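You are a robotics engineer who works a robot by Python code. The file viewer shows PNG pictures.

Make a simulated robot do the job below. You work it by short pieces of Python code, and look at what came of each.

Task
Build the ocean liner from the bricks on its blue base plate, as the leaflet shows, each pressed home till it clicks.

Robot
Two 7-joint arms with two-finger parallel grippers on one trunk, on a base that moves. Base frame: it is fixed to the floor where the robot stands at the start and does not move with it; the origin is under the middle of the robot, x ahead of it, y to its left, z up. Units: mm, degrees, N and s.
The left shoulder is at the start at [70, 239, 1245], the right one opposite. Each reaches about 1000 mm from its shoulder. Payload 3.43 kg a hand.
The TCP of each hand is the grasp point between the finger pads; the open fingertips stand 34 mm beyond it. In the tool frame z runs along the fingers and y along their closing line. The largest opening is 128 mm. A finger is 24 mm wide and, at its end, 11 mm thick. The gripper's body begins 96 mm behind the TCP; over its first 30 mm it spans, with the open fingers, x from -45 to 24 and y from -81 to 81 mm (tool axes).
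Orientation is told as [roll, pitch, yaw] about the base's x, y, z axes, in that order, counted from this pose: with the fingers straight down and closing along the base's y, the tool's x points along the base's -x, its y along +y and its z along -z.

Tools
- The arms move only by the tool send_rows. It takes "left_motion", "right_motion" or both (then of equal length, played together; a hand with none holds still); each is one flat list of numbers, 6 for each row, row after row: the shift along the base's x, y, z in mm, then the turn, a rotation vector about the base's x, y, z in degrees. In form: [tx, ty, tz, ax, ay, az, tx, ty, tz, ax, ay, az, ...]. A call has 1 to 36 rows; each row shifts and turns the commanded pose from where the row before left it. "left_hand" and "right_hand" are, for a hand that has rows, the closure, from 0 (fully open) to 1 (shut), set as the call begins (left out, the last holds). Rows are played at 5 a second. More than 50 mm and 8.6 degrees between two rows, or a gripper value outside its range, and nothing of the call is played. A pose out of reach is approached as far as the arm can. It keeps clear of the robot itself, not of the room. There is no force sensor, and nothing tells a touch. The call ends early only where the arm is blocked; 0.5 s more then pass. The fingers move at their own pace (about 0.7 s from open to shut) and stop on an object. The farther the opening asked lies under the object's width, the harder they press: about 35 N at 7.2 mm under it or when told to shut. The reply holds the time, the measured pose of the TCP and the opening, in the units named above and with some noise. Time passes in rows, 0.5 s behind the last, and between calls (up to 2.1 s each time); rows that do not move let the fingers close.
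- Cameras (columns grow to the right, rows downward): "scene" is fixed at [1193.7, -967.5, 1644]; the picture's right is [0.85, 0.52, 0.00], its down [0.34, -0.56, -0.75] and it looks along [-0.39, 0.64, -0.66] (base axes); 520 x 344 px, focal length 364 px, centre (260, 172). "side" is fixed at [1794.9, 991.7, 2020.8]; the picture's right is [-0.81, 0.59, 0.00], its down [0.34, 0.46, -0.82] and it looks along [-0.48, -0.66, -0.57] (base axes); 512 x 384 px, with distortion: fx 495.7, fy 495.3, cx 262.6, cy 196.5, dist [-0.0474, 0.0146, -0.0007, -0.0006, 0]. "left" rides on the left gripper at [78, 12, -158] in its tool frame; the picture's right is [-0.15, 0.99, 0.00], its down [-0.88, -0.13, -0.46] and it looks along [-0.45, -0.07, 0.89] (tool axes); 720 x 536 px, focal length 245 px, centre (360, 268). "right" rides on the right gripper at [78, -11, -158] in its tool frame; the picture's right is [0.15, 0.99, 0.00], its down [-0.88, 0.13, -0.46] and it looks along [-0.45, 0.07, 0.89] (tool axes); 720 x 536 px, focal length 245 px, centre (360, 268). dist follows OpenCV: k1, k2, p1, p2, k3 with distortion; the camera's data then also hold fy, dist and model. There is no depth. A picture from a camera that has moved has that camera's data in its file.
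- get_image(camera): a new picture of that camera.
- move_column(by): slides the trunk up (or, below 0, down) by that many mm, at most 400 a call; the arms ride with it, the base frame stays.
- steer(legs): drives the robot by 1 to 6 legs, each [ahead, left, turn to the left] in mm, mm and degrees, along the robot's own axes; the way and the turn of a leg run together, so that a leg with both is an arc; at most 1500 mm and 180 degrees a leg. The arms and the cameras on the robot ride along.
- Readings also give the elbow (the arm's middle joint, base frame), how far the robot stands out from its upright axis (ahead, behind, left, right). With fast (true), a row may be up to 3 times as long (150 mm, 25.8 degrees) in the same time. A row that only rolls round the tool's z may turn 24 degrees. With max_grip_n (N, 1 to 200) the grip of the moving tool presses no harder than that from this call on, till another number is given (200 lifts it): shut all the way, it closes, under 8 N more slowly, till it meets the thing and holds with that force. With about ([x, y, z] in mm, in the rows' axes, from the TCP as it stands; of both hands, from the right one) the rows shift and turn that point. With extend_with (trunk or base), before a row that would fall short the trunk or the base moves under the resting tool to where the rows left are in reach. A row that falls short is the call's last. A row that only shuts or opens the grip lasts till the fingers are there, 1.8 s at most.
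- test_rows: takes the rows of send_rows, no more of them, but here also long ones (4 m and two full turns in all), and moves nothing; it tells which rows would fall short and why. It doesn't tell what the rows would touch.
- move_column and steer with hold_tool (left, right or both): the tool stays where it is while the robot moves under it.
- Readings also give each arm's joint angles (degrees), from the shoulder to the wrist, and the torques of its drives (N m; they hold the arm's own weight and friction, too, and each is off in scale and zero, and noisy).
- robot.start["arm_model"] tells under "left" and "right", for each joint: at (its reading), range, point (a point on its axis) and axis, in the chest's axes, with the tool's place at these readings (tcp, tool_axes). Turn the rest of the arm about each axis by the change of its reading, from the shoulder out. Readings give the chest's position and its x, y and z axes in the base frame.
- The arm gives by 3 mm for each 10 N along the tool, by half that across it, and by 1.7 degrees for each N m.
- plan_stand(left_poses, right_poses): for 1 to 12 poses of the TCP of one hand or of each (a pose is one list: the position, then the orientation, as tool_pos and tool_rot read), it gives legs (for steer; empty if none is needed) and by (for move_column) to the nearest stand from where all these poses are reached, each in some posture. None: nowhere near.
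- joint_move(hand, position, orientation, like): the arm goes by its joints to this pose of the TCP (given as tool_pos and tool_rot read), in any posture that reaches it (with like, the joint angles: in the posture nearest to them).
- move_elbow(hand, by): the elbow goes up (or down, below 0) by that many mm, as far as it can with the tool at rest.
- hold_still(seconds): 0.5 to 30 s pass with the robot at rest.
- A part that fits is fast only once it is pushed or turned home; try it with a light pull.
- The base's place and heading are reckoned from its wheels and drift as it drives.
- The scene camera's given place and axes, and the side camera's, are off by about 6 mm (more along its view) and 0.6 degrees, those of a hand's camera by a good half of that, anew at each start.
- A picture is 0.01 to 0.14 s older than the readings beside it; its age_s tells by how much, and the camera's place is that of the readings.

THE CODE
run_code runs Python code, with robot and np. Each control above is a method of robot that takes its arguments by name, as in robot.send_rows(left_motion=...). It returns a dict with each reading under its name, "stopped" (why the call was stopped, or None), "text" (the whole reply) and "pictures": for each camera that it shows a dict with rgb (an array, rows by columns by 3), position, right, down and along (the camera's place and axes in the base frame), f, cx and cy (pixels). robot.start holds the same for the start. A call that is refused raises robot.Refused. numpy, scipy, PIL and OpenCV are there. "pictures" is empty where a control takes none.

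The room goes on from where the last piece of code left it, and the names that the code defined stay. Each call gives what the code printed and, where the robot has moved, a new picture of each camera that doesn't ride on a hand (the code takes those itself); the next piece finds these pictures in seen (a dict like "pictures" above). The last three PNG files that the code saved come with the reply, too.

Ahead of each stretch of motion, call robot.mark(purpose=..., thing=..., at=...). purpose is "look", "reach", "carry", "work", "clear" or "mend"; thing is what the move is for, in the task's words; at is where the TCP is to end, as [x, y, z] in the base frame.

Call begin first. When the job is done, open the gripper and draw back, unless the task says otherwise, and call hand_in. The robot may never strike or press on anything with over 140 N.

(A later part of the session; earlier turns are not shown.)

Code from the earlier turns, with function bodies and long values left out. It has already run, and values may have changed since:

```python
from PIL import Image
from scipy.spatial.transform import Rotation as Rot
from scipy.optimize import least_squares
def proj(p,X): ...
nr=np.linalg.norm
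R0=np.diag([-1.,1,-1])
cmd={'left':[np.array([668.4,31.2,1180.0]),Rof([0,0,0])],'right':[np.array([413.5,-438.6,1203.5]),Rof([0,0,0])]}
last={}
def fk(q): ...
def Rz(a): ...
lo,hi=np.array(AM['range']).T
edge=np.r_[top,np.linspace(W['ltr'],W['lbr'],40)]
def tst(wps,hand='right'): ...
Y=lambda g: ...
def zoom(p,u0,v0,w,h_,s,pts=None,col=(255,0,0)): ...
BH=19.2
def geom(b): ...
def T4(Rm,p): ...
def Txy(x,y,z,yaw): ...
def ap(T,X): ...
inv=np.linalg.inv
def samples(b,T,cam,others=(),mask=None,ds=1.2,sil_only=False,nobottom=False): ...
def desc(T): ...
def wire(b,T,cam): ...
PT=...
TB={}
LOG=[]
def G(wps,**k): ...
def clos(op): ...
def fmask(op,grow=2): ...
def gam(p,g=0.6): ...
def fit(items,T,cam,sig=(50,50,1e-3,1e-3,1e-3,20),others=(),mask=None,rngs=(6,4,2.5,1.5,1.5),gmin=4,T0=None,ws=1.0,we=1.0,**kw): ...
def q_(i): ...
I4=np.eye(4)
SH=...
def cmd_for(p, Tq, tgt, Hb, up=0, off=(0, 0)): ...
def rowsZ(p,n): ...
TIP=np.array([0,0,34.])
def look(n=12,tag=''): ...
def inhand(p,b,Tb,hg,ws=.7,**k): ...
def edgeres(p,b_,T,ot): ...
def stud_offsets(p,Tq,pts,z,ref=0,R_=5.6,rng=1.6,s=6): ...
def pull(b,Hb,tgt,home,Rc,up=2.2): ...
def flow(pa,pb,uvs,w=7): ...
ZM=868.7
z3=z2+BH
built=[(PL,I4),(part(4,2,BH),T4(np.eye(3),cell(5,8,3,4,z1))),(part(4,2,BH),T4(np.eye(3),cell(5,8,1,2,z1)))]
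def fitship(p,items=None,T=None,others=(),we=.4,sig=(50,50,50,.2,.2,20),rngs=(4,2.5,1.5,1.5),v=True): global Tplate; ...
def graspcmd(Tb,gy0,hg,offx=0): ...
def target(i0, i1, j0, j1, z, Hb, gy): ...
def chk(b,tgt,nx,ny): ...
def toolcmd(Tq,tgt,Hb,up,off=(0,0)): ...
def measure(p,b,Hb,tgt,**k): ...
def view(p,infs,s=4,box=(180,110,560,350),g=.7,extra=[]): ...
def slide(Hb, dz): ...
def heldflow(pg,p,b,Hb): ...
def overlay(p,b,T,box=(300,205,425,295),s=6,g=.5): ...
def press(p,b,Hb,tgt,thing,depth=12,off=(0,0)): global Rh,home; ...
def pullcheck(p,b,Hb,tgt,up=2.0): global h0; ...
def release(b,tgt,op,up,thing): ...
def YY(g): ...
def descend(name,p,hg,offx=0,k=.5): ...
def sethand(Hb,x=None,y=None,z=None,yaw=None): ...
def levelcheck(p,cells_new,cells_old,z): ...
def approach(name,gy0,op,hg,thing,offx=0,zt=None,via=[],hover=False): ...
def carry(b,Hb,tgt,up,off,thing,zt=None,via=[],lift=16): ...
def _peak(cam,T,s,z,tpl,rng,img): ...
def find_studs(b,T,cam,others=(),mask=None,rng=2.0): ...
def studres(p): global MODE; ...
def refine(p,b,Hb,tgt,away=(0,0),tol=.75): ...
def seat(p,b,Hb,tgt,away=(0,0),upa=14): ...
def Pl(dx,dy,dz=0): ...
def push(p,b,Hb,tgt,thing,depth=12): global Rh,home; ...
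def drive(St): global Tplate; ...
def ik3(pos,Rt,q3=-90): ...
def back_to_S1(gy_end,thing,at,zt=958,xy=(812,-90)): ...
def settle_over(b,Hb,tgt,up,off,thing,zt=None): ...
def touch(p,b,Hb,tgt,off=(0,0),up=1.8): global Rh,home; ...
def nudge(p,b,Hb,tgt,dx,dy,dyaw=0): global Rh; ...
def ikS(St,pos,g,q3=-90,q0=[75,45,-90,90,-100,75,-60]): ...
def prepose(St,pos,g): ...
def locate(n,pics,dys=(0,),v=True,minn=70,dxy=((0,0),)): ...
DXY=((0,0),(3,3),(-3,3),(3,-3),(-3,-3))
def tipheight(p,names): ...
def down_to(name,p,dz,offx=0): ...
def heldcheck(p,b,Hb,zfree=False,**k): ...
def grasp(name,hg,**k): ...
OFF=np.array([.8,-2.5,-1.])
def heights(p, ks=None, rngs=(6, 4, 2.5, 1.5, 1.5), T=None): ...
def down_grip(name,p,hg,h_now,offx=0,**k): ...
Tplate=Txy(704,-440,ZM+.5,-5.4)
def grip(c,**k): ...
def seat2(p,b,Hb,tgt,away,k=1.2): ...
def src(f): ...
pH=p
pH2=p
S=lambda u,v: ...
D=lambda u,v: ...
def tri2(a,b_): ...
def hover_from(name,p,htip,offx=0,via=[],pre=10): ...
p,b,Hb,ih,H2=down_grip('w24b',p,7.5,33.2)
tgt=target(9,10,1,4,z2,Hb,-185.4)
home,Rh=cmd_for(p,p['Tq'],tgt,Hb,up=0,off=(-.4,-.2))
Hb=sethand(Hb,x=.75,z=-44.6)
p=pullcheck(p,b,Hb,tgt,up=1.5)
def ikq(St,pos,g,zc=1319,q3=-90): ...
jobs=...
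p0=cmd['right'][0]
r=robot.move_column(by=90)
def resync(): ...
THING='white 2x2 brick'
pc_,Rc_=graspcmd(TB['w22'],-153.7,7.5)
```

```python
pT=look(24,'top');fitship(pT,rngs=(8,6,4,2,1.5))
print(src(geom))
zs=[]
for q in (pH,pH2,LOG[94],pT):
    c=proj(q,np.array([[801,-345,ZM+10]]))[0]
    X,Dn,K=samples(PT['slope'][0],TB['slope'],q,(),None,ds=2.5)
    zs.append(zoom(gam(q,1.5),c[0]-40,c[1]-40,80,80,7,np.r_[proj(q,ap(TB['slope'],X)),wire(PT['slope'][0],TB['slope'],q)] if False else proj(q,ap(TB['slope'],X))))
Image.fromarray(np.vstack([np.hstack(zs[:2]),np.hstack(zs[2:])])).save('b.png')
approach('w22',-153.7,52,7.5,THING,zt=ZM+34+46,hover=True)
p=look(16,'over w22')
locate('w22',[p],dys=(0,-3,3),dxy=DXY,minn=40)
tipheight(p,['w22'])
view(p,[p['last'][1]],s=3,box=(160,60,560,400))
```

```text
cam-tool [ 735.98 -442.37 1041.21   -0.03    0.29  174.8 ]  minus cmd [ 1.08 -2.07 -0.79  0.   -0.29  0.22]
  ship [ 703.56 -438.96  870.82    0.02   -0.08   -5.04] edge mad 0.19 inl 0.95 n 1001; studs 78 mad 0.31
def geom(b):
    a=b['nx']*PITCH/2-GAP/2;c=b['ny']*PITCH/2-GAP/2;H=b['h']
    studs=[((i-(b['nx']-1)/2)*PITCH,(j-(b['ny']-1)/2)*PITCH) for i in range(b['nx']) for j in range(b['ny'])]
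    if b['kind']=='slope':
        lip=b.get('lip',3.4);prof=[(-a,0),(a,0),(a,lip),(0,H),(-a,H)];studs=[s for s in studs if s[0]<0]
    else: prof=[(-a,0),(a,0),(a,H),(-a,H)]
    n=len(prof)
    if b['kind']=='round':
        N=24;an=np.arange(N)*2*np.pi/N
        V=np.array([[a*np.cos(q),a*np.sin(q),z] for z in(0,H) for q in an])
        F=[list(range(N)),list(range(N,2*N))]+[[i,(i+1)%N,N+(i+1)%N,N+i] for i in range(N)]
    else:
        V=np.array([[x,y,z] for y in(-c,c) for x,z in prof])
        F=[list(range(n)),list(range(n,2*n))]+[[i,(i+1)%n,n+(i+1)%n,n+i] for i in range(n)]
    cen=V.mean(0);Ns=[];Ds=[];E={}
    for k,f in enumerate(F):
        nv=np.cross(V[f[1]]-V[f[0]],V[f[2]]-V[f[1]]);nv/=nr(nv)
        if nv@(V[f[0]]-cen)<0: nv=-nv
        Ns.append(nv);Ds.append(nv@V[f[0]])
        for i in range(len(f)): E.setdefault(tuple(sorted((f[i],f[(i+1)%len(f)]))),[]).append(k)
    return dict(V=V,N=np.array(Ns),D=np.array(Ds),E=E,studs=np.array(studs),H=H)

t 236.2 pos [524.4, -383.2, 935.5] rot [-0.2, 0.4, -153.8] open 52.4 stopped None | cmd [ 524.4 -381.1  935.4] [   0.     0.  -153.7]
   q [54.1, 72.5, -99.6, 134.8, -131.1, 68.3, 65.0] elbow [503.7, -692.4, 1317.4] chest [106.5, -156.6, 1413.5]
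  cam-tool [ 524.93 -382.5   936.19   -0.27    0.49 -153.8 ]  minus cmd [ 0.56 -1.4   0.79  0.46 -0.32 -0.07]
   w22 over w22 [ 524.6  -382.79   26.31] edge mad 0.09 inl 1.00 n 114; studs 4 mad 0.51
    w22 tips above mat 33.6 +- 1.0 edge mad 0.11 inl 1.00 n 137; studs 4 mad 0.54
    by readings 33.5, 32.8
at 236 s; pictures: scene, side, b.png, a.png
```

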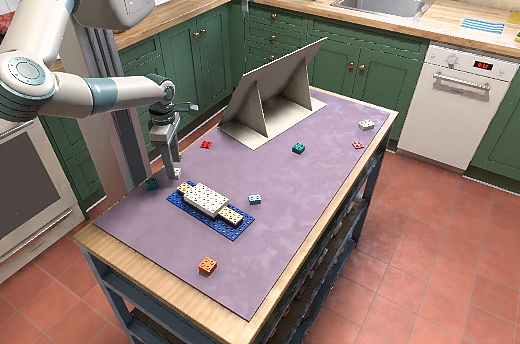

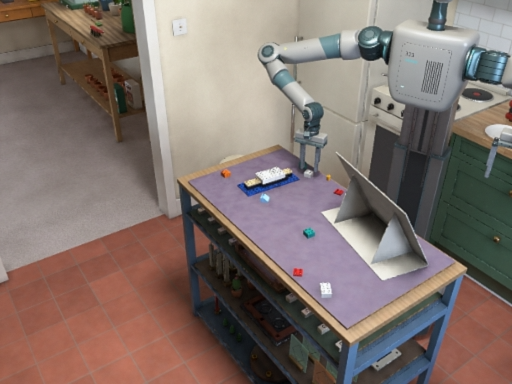

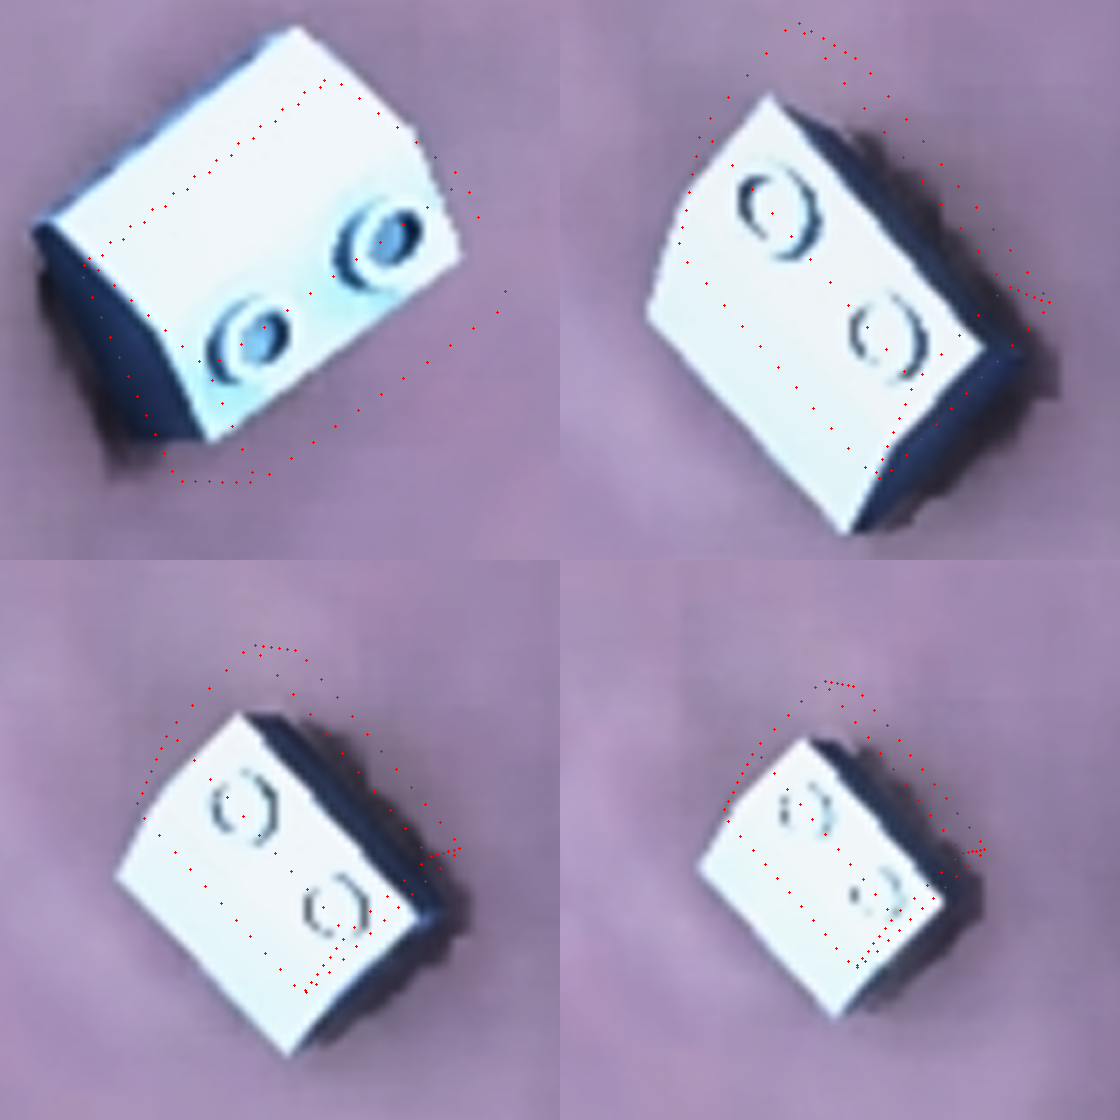

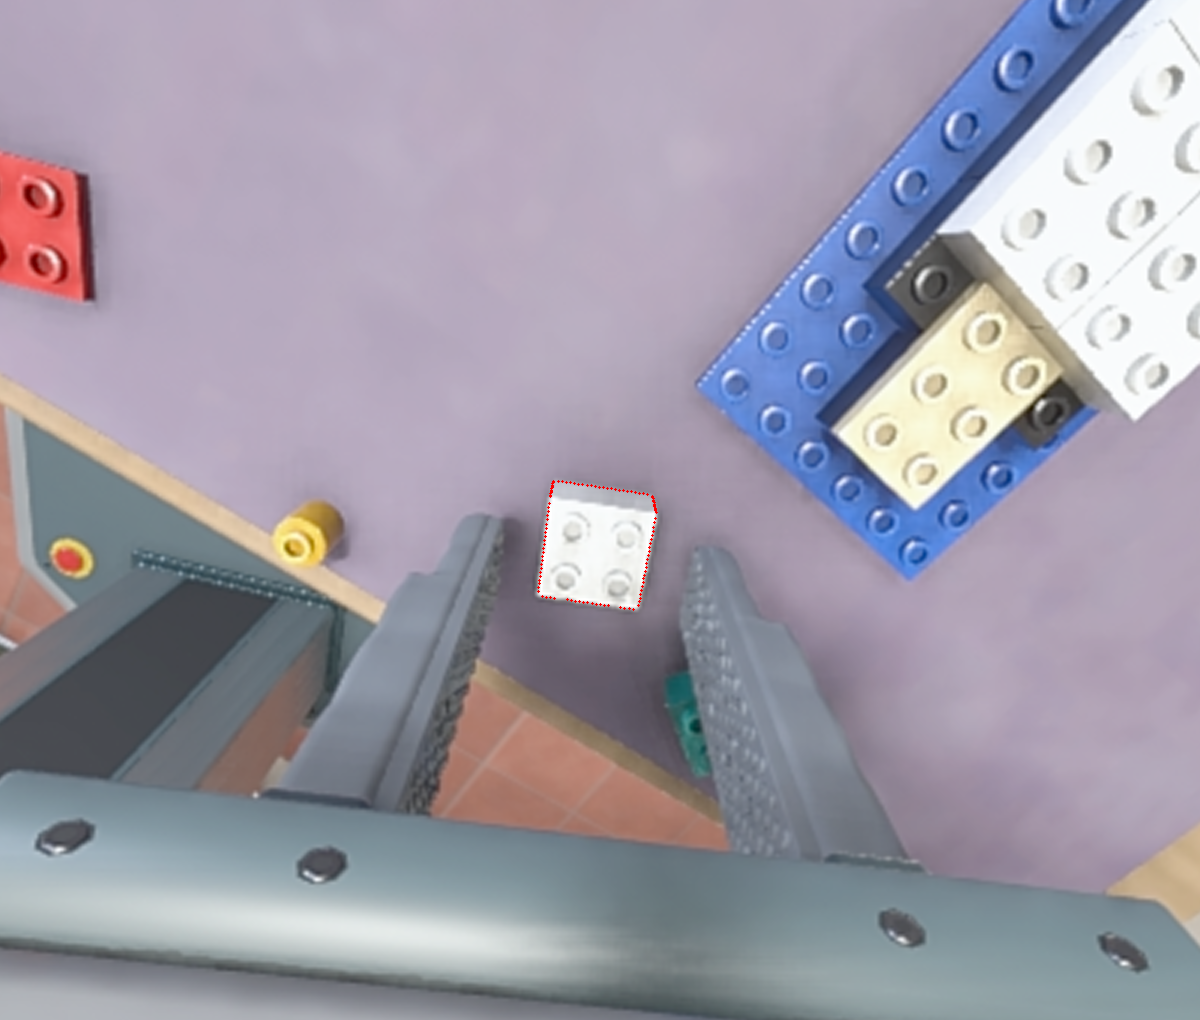

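```python
pW=p
p,b,Hb,ih,H2=down_grip('w22',p,7.3,33.3)
H3,_=heldcheck(p,b,Hb,True,sil_only=False)
tipheight(p,['w22'])
Image.fromarray(overlay(p,b,p['T']@H3,box=(280,190,440,300))).save('a.png')
```

```text
t 237.2 pos [524.2, -384.5, 908.9] rot [-0.2, 0.3, -153.8] open 52.4 stopped None | cmd [ 523.8 -381.7  909.4] [   0.     0.  -153.6]
   q [51.3, 70.8, -100.2, 131.5, -133.7, 65.9, 65.3] elbow [504.3, -684.7, 1301.1] chest [106.6, -156.4, 1413.5]
t 238.2 pos [524.0, -384.5, 909.2] rot [-0.2, 0.1, -153.8] open 30.5 stopped None | cmd [ 523.8 -381.7  909.4] [   0.     0.  -153.6]
   q [51.3, 70.8, -100.1, 131.5, -133.7, 66.0, 65.2] elbow [504.3, -684.7, 1301.1] chest [106.4, -156.4, 1413.5]
  cam-tool [ 524.02 -385.39  909.4    -0.24    0.26 -153.76]  minus cmd [ 0.17 -3.73  0.    0.33 -0.12 -0.14]
  in hand [ -0.38  -0.21 -41.3   -0.     0.   179.9 ] edge mad 0.07 inl 1.00 n 52; studs 1 mad 0.03
  held now [ -0.46  -0.22 -41.1   -0.     0.   179.87] edge mad 0.07 inl 1.00 n 51; studs 1 mad 0.05
  held now [ -0.68  -0.25 -40.79  -0.     0.   179.89] edge mad 0.15 inl 1.00 n 70; studs 1 mad 0.02
    w22 tips above mat 6.5 +- 1.2 edge mad 0.12 inl 1.00 n 70; studs 1 mad 0.03
    by readings 6.7, 6.5
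at 238 s; pictures: scene, side, a.png
```

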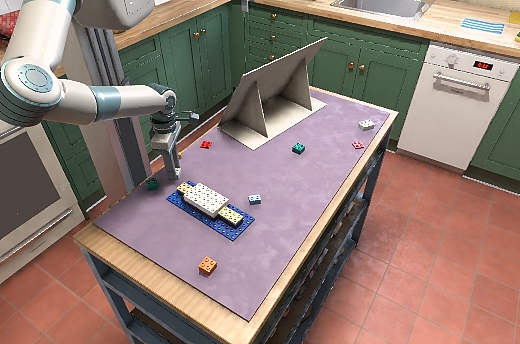

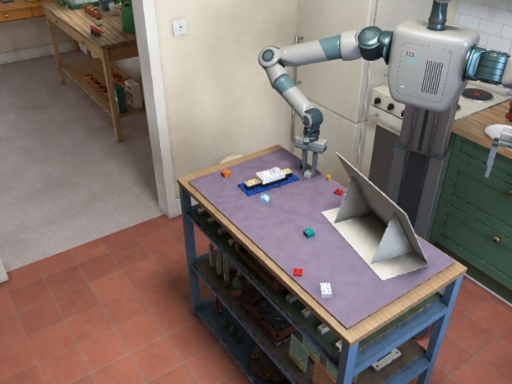

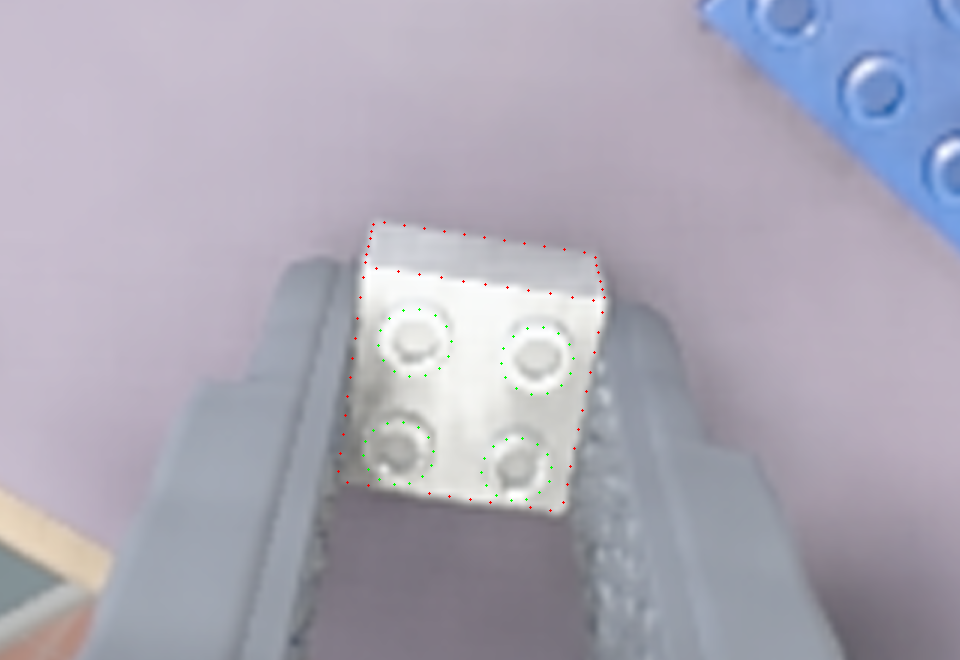

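```python
def carry(b,Hb,tgt,up,off,thing,zt=None,via=[],lift=16,z2nd=None):
    Tq=Txy(*Tplate[:2,3],ZM+.8,desc(Tplate)[5]);pc,Rc=toolcmd(Tq,tgt,Hb,up,off);p0=cmd['right'][0]
    robot.mark(purpose='carry',thing=thing,at=[float(v) for v in pc-[0,0,up]])
    zt=max(pc[2]+8,ZM+BH+SH+12+Hb[2,3]) if zt is None else zt
    nxt=np.array(via[0][0]) if via else pc;v=nxt[:2]-p0[:2];v/=nr(v)
    prv=np.array(via[-1][0]) if via else p0;u=pc[:2]-prv[:2];u/=nr(u)
    w=[(p0+[0,0,4],None,16),(p0+[0,0,lift+2],None,16),([*(p0[:2]+8*v),max(p0[2]+36,min(zt,p0[2]+50)) if z2nd is None else z2nd],None)]+list(via)+[([*(pc[:2]-10*u),zt],Rc),(pc,Rc,14)]+rowsZ(pc,2)
    G(w,astep=8.4);return look(16,'hover')
Hb=sethand(Hb,x=-.55,y=-.2,z=-40.9,yaw=179.9)
tgt=target(7,8,2,3,z3,Hb,-185.2);chk(b,tgt,2,2)
p=carry(b,Hb,tgt,SH+6,(0,0),THING)
fitship(p,others=[(b,p['T']@Hb)],rngs=(8,6,4,2));measure(p,b,Hb,tgt)
H3,_=heldcheck(p,b,Hb,True,sil_only=False);H4,_=heldcheck(p,b,Hb,True)
view(p,[p['iq']],s=3,box=(160,50,560,350),g=1.2,extra=[wire(b,p['T']@H3,p)])
Image.fromarray(overlay(p,b,p['T']@Hb,box=(305,205,415,290),s=9,g=1.5)).save('b.png')
```

```text
t 240.6 pos [701.4, -439.9, 965.0] rot [-0.3, 0.4, 175.5] open 30.5 stopped None | cmd [ 702.2 -436.6  966. ] [  0.    0.  175.1]
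   q [61.9, 73.2, -90.1, 109.1, -107.8, 67.0, 64.0] elbow [514.6, -689.9, 1340.4] chest [105.1, -156.5, 1413.9]
  cam-tool [ 701.94 -439.83  966.44   -0.32    0.52  175.46]  minus cmd [-0.26 -3.22  0.44  0.27 -0.54  0.4 ]
  ship [ 704.1  -440.48  870.87   -0.09   -0.02   -5.  ] edge mad 0.20 inl 0.94 n 664; studs 49 mad 0.27
  ship [ 704.1  -440.48  870.87   -0.09   -0.02   -5.  ] edge mad 0.20 inl 0.95 n 664; studs 49 mad 0.27
  PART-TARGET (plate axes) [-1.28  0.8  10.58  0.41 -0.49  0.36]  z if seated 13.39  tq [14.51, 9.11, 9.76, 1.05, 0.03, -0.09, -0.09]
  held now [  -0.57    0.04  -41.09    0.      0.   -179.84] edge mad 0.16 inl 0.90 n 71; studs 1 mad 0.16
  held now [  -0.38    0.07  -41.38    0.      0.   -179.82] edge mad 0.07 inl 0.90 n 52; studs 1 mad 0.14
at 241 s; pictures: scene, side, a.png, b.png
```

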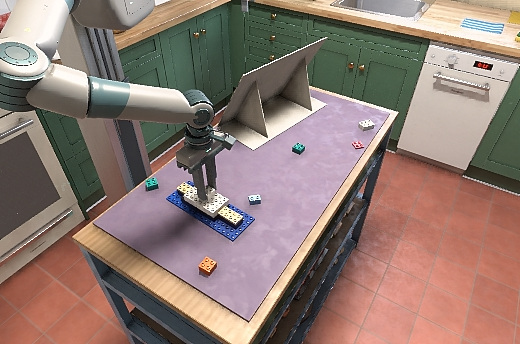

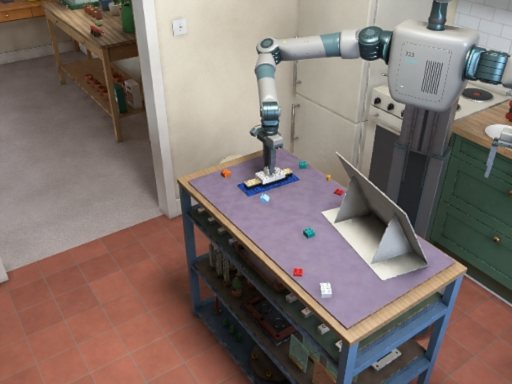

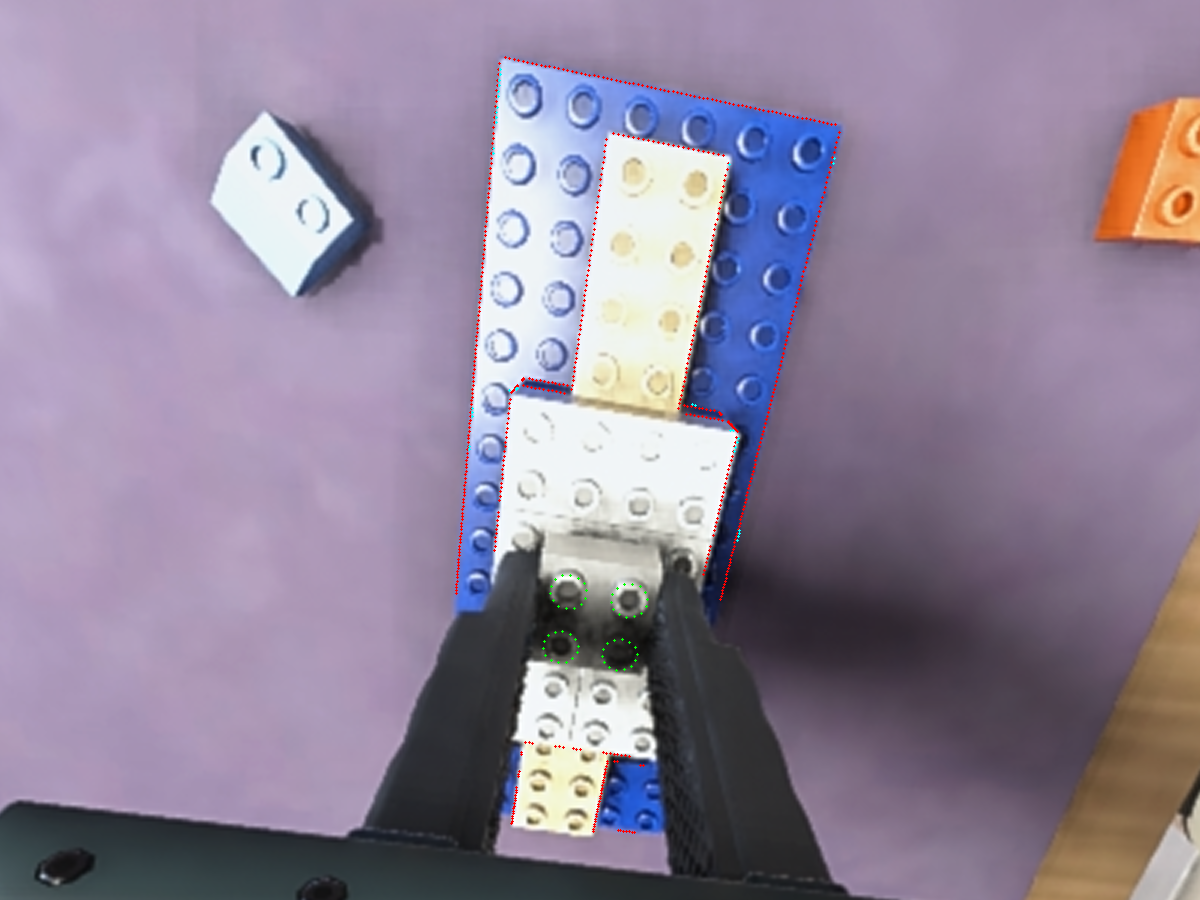

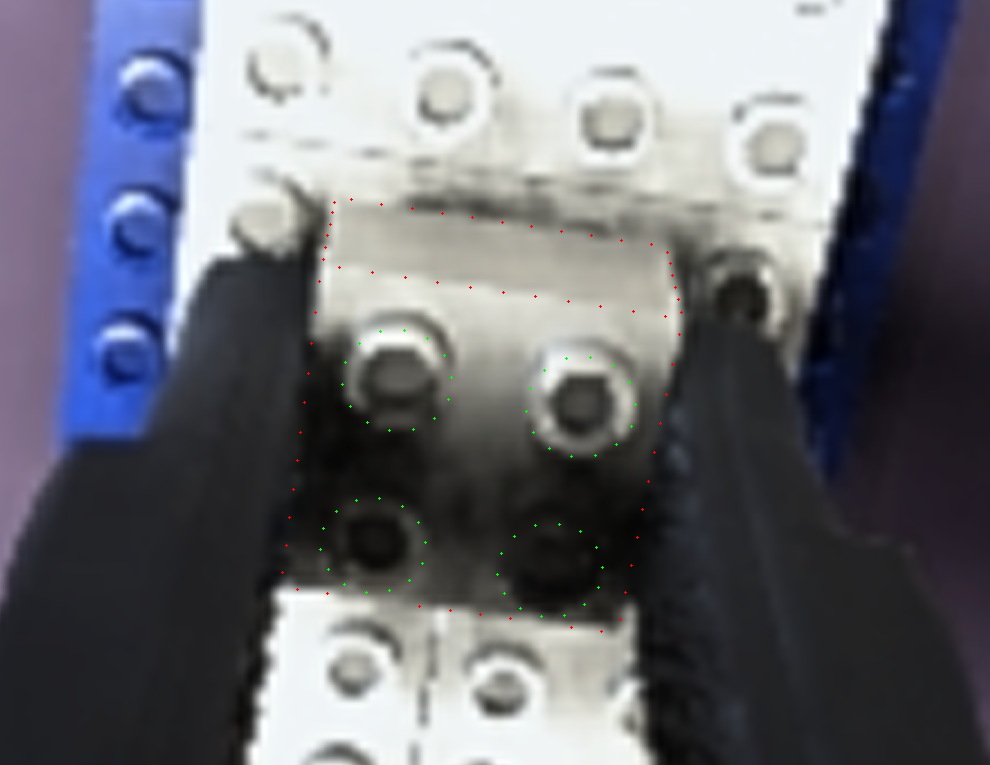

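```python
Hb=sethand(Hb,x=-.5,y=-.12,z=-41.1,yaw=180.05)
measure(p,b,Hb,tgt)
p=seat2(p,b,Hb,tgt,(0,-.15),k=1)
```

```text
ship [ 704.1  -440.48  870.87   -0.09   -0.02   -5.  ] edge mad 0.20 inl 0.95 n 664; studs 49 mad 0.27
  PART-TARGET (plate axes) [-1.32  0.72 10.38  0.41 -0.49  0.51]  z if seated 13.33  tq [14.51, 9.11, 9.76, 1.05, 0.03, -0.09, -0.09]
t 241.4 pos [703.3, -441.2, 961.5] rot [-0.2, 0.2, 174.6] open 30.5 stopped None | cmd [ 703.4 -437.6  961.6] [  0.    0.  174.6]
   q [61.6, 72.9, -90.1, 108.3, -107.7, 66.6, 64.3] elbow [514.7, -693.7, 1338.2] chest [105.2, -156.5, 1413.9]
  cam-tool [ 704.82 -440.94  961.67   -0.29    0.35  174.63]  minus cmd [ 1.38 -3.35  0.05  0.26 -0.38  0.08]
  ship [ 703.93 -439.84  869.78   -0.06    0.1    -5.01] edge mad 0.24 inl 0.92 n 635; studs 46 mad 0.28
  PART-TARGET (plate axes) [ 1.65 -0.75  6.69  0.35 -0.46 -0.31]  z if seated 2.95  tq [14.57, 9.24, 9.57, 1.29, -0.06, -0.11, 0.04]
at 241 s; pictures: scene, side
```

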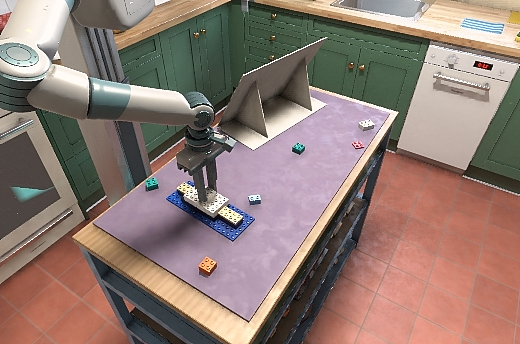

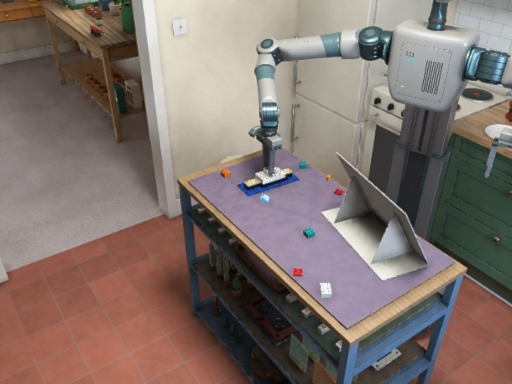

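```python
p=touch(p,b,Hb,tgt,off=(0.35,-0.3))
```

```text
t 242.7 pos [702.3, -440.2, 957.5] rot [-0.3, 0.2, 175.1] open 30.5 stopped None | cmd [ 702.2 -437.   956.7] [  0.    0.  174.9]
   q [61.2, 72.7, -90.2, 108.1, -108.0, 66.3, 64.0] elbow [515.6, -689.5, 1337.2] chest [104.7, -156.1, 1414.0]
  cam-tool [ 702.5  -440.6   957.95   -0.21    0.38  175.09]  minus cmd [ 0.32 -3.55  1.22  0.17 -0.39  0.23]
  ship [ 702.82 -440.49  869.89   -0.11    0.07   -5.  ] edge mad 0.25 inl 0.87 n 630; studs 47 mad 0.26
  PART-TARGET (plate axes) [ 0.4   0.05  2.87  0.31 -0.44  0.14]  z if seated 1.90  tq [13.31, 8.77, 8.57, 0.78, 0.03, 0.13, 0.01]
at 243 s; pictures: scene, side
```

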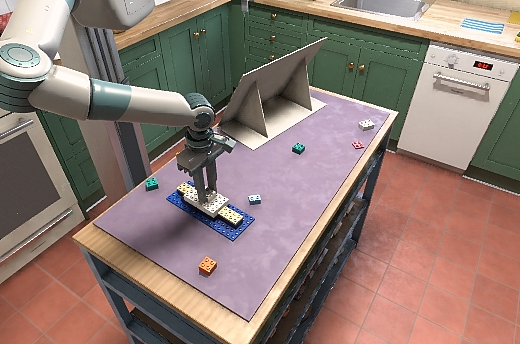

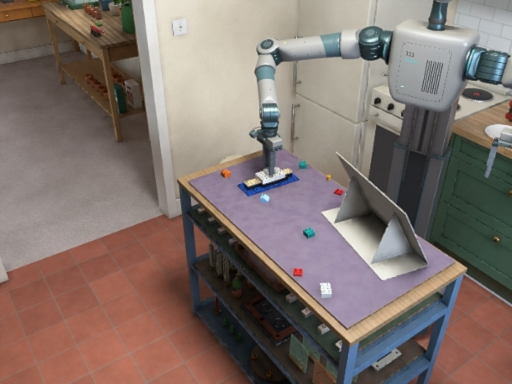

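```python
p=push(p,b,Hb,tgt,THING,depth=9.5)
H3,_=heldcheck(p,b,Hb,True,sil_only=False)
Image.fromarray(overlay(p,b,p['Tq']@tgt,box=(305,205,415,290),s=9,g=1.3)).save('b.png')
```

```text
t 244.0 pos [702.5, -440.1, 957.1] rot [-0.2, 0.1, 175.0] open 30.5 stopped None | cmd [ 702.2 -437.   945.4] [  0.    0.  174.9]
   q [61.0, 72.3, -90.0, 107.3, -107.8, 66.4, 63.6] elbow [515.7, -685.9, 1336.6] chest [100.1, -155.4, 1414.5]
  cam-tool [ 702.71 -440.52  957.5    -0.07    0.36  174.97]  minus cmd [ 0.53 -3.47 12.07  0.04 -0.36  0.11]
  ship [ 702.82 -440.48  869.81   -0.06    0.05   -5.02] edge mad 0.23 inl 0.84 n 630; studs 47 mad 0.32
  PART-TARGET (plate axes) [ 0.61  0.08  2.5   0.12 -0.41  0.04]  z if seated 1.03  tq [5.73, 4.75, 1.7, -0.15, -0.01, -1.1, 0.03]
  held now [  -1.72    0.04  -39.      0.     -0.   -179.67] edge mad 0.31 inl 0.82 n 72; studs 1 mad 0.11
at 244 s; pictures: scene, side, b.png
```

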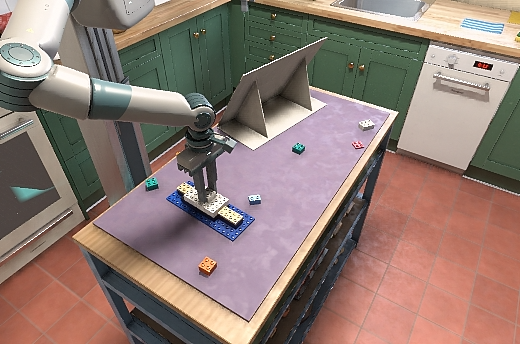

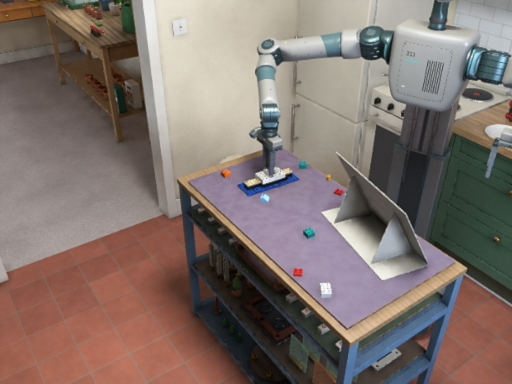

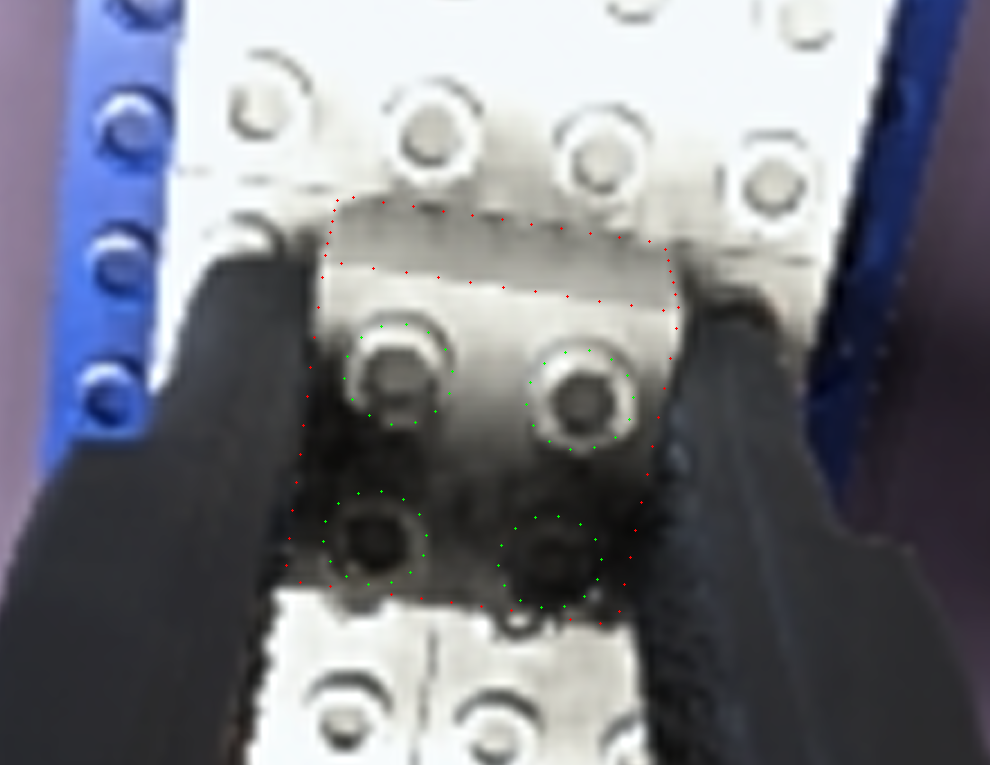

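```python
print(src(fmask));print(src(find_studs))
for q in LOG[-5:]:
    for so in (True,False):
        Th,ih=fit([(b,I4)],q['T']@sethand(Hb,x=-1,z=-40.2),q,mask=q['mk'],ws=1,rngs=(2,1.5,1.5),sig=(5,5,20,1e-3,1e-3,1),sil_only=so)
        print(q['tag'],desc(T4(R0,[0,0,0])@inv(q['T'])@Th),q_(ih),ih['sd'].round(2))
    a_,u_,w_=find_studs(b,q['T']@Hb,q,(),None,2.5);print(a_.round(1).tolist(),u_.round(2).tolist(),w_.round(2))
```

```text
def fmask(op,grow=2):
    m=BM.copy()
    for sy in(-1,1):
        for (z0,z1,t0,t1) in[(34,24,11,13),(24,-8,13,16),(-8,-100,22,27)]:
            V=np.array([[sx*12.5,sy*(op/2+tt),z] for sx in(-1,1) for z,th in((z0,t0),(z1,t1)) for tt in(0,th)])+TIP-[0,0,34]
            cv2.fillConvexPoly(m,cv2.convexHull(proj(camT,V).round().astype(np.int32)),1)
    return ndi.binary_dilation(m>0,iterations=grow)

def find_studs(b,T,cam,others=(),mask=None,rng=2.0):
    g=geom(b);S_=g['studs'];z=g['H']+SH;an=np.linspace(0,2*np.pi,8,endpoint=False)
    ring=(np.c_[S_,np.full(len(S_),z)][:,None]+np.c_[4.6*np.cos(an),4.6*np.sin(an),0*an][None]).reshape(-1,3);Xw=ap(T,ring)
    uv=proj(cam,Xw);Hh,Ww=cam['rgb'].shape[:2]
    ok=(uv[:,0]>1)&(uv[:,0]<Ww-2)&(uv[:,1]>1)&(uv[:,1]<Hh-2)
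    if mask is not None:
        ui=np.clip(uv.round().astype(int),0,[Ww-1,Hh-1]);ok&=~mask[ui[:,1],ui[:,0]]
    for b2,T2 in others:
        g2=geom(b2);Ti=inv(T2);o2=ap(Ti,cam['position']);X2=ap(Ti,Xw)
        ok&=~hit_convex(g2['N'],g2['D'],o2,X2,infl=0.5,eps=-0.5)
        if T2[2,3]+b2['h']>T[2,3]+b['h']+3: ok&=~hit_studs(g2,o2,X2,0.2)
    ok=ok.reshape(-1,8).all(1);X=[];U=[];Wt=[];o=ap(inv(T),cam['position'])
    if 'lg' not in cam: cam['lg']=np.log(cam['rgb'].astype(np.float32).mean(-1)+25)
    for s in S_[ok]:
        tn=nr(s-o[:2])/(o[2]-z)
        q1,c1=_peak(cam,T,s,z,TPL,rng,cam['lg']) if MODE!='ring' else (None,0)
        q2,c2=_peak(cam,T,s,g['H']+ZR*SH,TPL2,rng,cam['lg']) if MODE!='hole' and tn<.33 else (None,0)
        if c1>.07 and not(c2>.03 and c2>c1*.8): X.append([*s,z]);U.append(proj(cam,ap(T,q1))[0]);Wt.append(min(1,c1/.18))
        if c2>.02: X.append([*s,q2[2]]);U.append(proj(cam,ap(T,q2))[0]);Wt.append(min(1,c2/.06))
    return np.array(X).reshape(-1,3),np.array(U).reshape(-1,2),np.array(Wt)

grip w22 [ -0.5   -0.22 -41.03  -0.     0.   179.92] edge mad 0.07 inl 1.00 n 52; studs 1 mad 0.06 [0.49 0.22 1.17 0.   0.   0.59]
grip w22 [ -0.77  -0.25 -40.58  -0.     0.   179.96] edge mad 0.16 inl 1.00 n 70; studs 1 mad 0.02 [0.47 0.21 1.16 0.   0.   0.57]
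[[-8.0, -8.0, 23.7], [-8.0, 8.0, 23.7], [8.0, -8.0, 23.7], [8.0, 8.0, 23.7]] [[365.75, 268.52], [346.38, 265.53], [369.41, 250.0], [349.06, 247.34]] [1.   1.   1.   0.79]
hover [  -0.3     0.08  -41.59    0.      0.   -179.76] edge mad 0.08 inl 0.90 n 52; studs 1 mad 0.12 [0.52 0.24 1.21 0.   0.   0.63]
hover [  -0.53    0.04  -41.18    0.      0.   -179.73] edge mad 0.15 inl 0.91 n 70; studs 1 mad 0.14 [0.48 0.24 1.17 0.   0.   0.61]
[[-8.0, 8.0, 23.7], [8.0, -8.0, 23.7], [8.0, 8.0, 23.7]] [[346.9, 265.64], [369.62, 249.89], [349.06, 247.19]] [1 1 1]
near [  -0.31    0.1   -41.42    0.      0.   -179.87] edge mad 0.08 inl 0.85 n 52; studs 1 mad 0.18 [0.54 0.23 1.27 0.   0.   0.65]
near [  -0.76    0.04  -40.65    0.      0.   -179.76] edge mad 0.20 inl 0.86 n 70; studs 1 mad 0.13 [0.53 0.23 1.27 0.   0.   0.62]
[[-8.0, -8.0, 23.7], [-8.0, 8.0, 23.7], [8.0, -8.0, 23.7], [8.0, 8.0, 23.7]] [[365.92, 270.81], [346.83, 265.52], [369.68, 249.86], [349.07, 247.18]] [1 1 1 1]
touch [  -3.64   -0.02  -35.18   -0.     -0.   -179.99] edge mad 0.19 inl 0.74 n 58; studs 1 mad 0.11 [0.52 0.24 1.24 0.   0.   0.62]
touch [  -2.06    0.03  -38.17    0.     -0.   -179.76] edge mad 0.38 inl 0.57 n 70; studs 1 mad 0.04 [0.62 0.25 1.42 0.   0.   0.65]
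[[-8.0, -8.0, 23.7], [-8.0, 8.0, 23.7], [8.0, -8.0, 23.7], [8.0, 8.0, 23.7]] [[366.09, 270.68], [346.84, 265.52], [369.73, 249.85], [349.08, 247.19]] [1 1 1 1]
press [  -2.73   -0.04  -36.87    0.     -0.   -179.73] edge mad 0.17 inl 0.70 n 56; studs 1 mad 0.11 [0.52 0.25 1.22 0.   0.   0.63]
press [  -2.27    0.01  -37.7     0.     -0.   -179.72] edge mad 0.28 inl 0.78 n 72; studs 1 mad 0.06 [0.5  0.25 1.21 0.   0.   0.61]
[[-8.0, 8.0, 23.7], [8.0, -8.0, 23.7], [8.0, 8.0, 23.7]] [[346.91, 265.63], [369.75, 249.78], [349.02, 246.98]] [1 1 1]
at 244 s; pictures: none, as the robot has not moved
```

```python
Tkeep=Tplate.copy()
for q in (pW,LOG[-5]):
    for sg in [(50,50,50,.2,.2,20),(50,50,50,2,2,20)]:
        Tq,iq=fit(built,Tkeep,q,mask=q['mk'],sig=sg,rngs=(8,6,4,2.5,1.5,1.5),sil_only=True,we=.4)
        print(q['tag'],'tips over plate bottom plane %.2f'%(ap(inv(Tq),ap(q['T'],TIP))[2]),desc(Tq),q_(iq),iq['sd'].round(2))
for q in LOG[-5:]:
    a_,u_,w_=find_studs(b,q['T']@Hb,q,(),None,2.5)
    sel=[k for k in range(len(a_)) if a_[k][0]>0];d=nr(u_[sel[0]]-u_[sel[1]])
    o=[]
    for zz in (-43,-41,-39,-37):
        uv=proj(q,ap(q['T']@sethand(Hb,z=zz,x=-.5-.38*(zz+41)),a_[sel]));o.append(round(nr(uv[0]-uv[1]),2))
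    print(q['tag'],round(d,2),o)
# the same spacing on bricks whose height in hand is known from their seating
for k,bb,H_ in [(87,PT['w24a'][0],T4(R0,[0,0,0])@Txy(-1.45,-.18,-41.4,-89.65)),(96,PT['w24b'][0],T4(R0,[0,0,0])@Txy(.8,-.26,-44.6,90.3))]:
    q=LOG[k];a_,u_,w_=find_studs(bb,q['T']@H_,q,(),None,2.5);uv=proj(q,ap(q['T']@H_,a_));print(q['tag'],np.c_[a_,u_-uv].round(2).tolist())
```

```text
over w22 tips over plate bottom plane 32.07 [ 702.98 -438.23  869.37    0.05    0.23   -5.12] edge mad 0.21 inl 0.84 n 623; studs 58 mad 0.27 [0.07 0.09 0.1  0.09 0.07 0.05]
over w22 tips over plate bottom plane 31.91 [ 702.95 -438.21  869.37    0.07    0.27   -5.13] edge mad 0.21 inl 0.84 n 621; studs 58 mad 0.28 [0.08 0.09 0.1  0.11 0.07 0.05]
grip w22 tips over plate bottom plane 4.75 [ 703.53 -440.32  870.19   -0.04    0.15   -5.08] edge mad 0.25 inl 0.97 n 549; studs 47 mad 0.19 [0.07 0.1  0.1  0.1  0.08 0.05]
grip w22 tips over plate bottom plane 4.67 [ 703.51 -440.33  870.17   -0.05    0.19   -5.09] edge mad 0.25 inl 0.97 n 549; studs 47 mad 0.20 [0.07 0.11 0.1  0.11 0.08 0.06]
grip w22 20.52 [np.float64(20.39), np.float64(20.62), np.float64(20.85), np.float64(21.09)]
hover 20.74 [np.float64(20.39), np.float64(20.62), np.float64(20.85), np.float64(21.09)]
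near 20.77 [np.float64(20.39), np.float64(20.62), np.float64(20.85), np.float64(21.09)]
touch 20.82 [np.float64(20.39), np.float64(20.62), np.float64(20.85), np.float64(21.09)]
press 20.92 [np.float64(20.39), np.float64(20.62), np.float64(20.85), np.float64(21.09)]
touch [[-24.0, -8.0, 23.7, 0.34, -0.28], [-24.0, 8.0, 23.7, -0.28, -0.13], [-8.0, -8.0, 23.7, -0.24, -0.48], [-8.0, 8.0, 23.7, 0.04, -0.14], [8.0, -8.0, 23.7, -0.13, -0.05], [8.0, 8.0, 23.7, 0.09, -0.3], [24.0, -8.0, 23.7, 0.32, -0.57], [24.0, 8.0, 23.7, 0.25, 0.04]]
touch [[-24.0, -8.0, 23.7, -0.23, -0.1], [-24.0, 8.0, 23.7, 0.24, -0.17], [-8.0, -8.0, 23.7, -0.0, 0.09], [-8.0, 8.0, 23.7, -0.06, 0.16], [8.0, -8.0, 23.7, -0.19, -0.23], [8.0, 8.0, 23.7, 0.02, 0.02], [24.0, -8.0, 23.7, -0.08, 0.07], [24.0, 8.0, 23.7, -0.16, 0.3]]
at 244 s; pictures: none, as the robot has not moved
```

```python
Hb=sethand(Hb,x=-1.35,y=-.1,z=-39.1)
measure(p,b,Hb,tgt)
robot.mark(purpose='mend',thing=THING,at=[701.,-440.,953.])
c=cmd['right'][0].copy();c[2]=956.2;c2=c+Pl(-1.5,-.25,-.6)
G([(c,Rh,6),(c,Rh),(c2,Rh)]+rowsZ(c2,3));p=look(16,'touch');measure(p,b,Hb,tgt)
```

```text
ship [ 702.82 -440.48  869.81   -0.06    0.05   -5.02] edge mad 0.23 inl 0.84 n 630; studs 47 mad 0.32
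  PART-TARGET (plate axes) [ 1.44  0.05  4.51  0.12 -0.41  0.04]  z if seated 1.05  tq [5.73, 4.75, 1.7, -0.15, -0.01, -1.1, 0.03]
t 245.5 pos [700.9, -440.9, 956.2] rot [-0.2, 0.3, 175.0] open 30.5 stopped None | cmd [ 700.7 -437.2  955.6] [  0.    0.  174.9]
   q [60.7, 72.7, -89.9, 108.4, -108.4, 66.2, 64.3] elbow [515.2, -688.8, 1338.8] chest [106.0, -156.0, 1413.7]
  cam-tool [ 702.88 -440.7   956.77   -0.2     0.59  175.12]  minus cmd [ 2.22 -3.54  1.17  0.15 -0.6   0.26]
  ship [ 704.09 -440.4   869.83   -0.09   -0.01   -4.87] edge mad 0.24 inl 0.86 n 627; studs 47 mad 0.28
  PART-TARGET (plate axes) [ 0.57 -0.23  3.76  0.29 -0.58  0.04]  z if seated 2.46  tq [12.54, 9.92, 8.03, 1.46, 0.32, 0.13, -0.08]
at 246 s; pictures: scene, side
```

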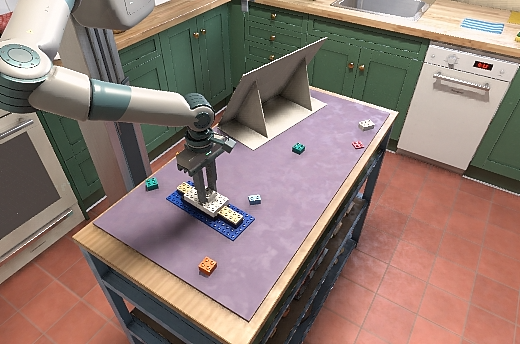

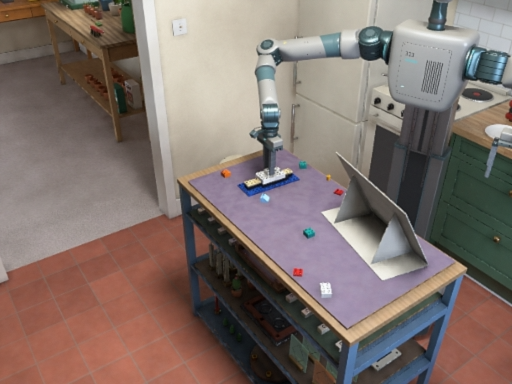

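```python
home,_=cmd_for(p,p['Tq'],tgt,Hb,up=0);print(home)
p=push(p,b,Hb,tgt,THING,depth=8.5)
Image.fromarray(overlay(p,b,p['Tq']@tgt,box=(305,205,415,290),s=9,g=1.3)).save('b.png')
```

```text
[ 700.11 -436.89  951.84]
t 246.8 pos [700.8, -439.7, 953.8] rot [-0.2, 0.7, 174.9] open 30.5 stopped None | cmd [ 700.7 -437.2  943.3] [  0.    0.  174.9]
   q [62.0, 72.2, -92.1, 107.7, -108.7, 65.2, 64.7] elbow [516.6, -686.4, 1337.3] chest [102.1, -155.6, 1414.1]
  cam-tool [ 701.75 -439.47  953.36   -0.17    0.98  175.02]  minus cmd [ 1.09 -2.3  10.02  0.08 -0.99  0.16]
  ship [ 703.22 -439.28  869.8    -0.05   -0.     -4.81] edge mad 0.23 inl 0.91 n 625; studs 47 mad 0.31
  PART-TARGET (plate axes) [ 0.57 -0.14  0.39  0.21 -0.98 -0.12]  z if seated -0.96  tq [7.98, 5.38, 3.82, -0.21, 0.14, -0.9, -0.08]
at 247 s; pictures: scene, side, b.png
```

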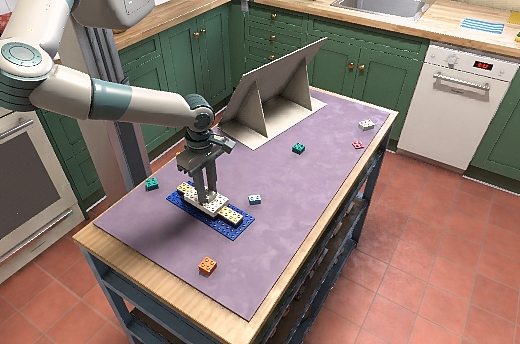

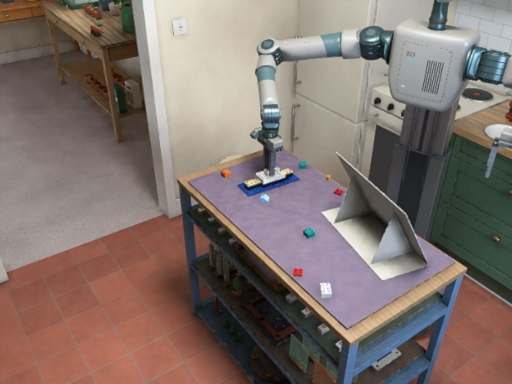

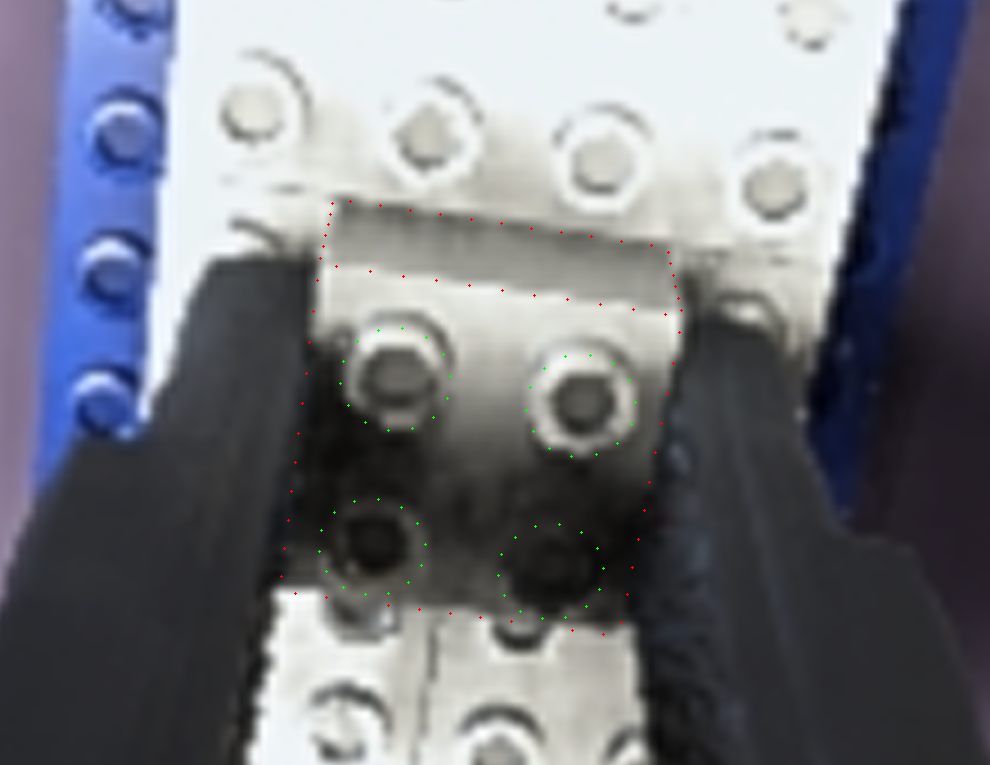

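```python
home=home+[0,0,.8]
p=pullcheck(p,b,Hb,tgt,up=1.8)
# slope: refit from the pictures already taken
bs=PT['slope'][0]
for q in (pH,pH2,LOG[94],pT,p):
    T0=Txy(797.5,-340,ZM,131.3)
    T1,i1=fit([(bs,I4)],T0,q,mask=q['mk'],ws=.6,sil_only=True,rngs=(6,4,2.5,1.5,1.5));print(desc(T1)[[0,1,5]],q_(i1));q['slp']=(T1,i1)
zs=[]
for q in (pH,pH2,pT,p):
    T1=q['slp'][0];c=proj(q,np.array([[798,-341,ZM+10]]))[0]
    X,Dn,K=samples(bs,T1,q,(),None,ds=2.5)
    zs.append(zoom(gam(q,1.5),c[0]-40,c[1]-40,80,80,7,proj(q,ap(T1,X))))
Image.fromarray(np.vstack([np.hstack(zs[:2]),np.hstack(zs[2:])])).save('b.png')
```

```text
t 248.0 pos [702.2, -440.0, 953.1] rot [-0.2, 0.2, 175.0] open 30.5 stopped None | cmd [ 700.7 -437.2  952.9] [  0.    0.  174.9]
   q [62.0, 72.5, -91.9, 108.1, -108.2, 65.5, 64.4] elbow [517.3, -688.4, 1337.1] chest [105.8, -156.3, 1414.7]
  cam-tool [ 701.3  -440.67  953.35   -0.22    0.38  175.01]  minus cmd [ 0.64 -3.5   0.4   0.18 -0.4   0.15]
  ship [ 702.21 -440.32  869.47   -0.05    0.13   -4.87] edge mad 0.23 inl 0.87 n 627; studs 47 mad 0.30
  PART-TARGET (plate axes) [ 0.63 -0.22  0.68  0.26 -0.51 -0.07]  z if seated -0.76  tq [15.6, 9.05, 10.27, 1.77, 0.0, -0.13, 0.01]
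[ 794.88 -341.15  131.72] edge mad 0.41 inl 0.55 n 100; studs 2 mad 0.23
[ 794.8  -340.8   132.22] edge mad 0.39 inl 0.70 n 109; studs 2 mad 0.90
[ 793.57 -341.62  130.97] edge mad 0.28 inl 0.68 n 109; studs 2 mad 0.44
[ 793.52 -340.42  130.59] edge mad 0.37 inl 0.59 n 101; studs 0 mad 0.00
[ 795.52 -339.26  137.78] edge mad 0.53 inl 0.47 n 75; studs 0 mad 0.00
at 248 s; pictures: scene, side, b.png
```

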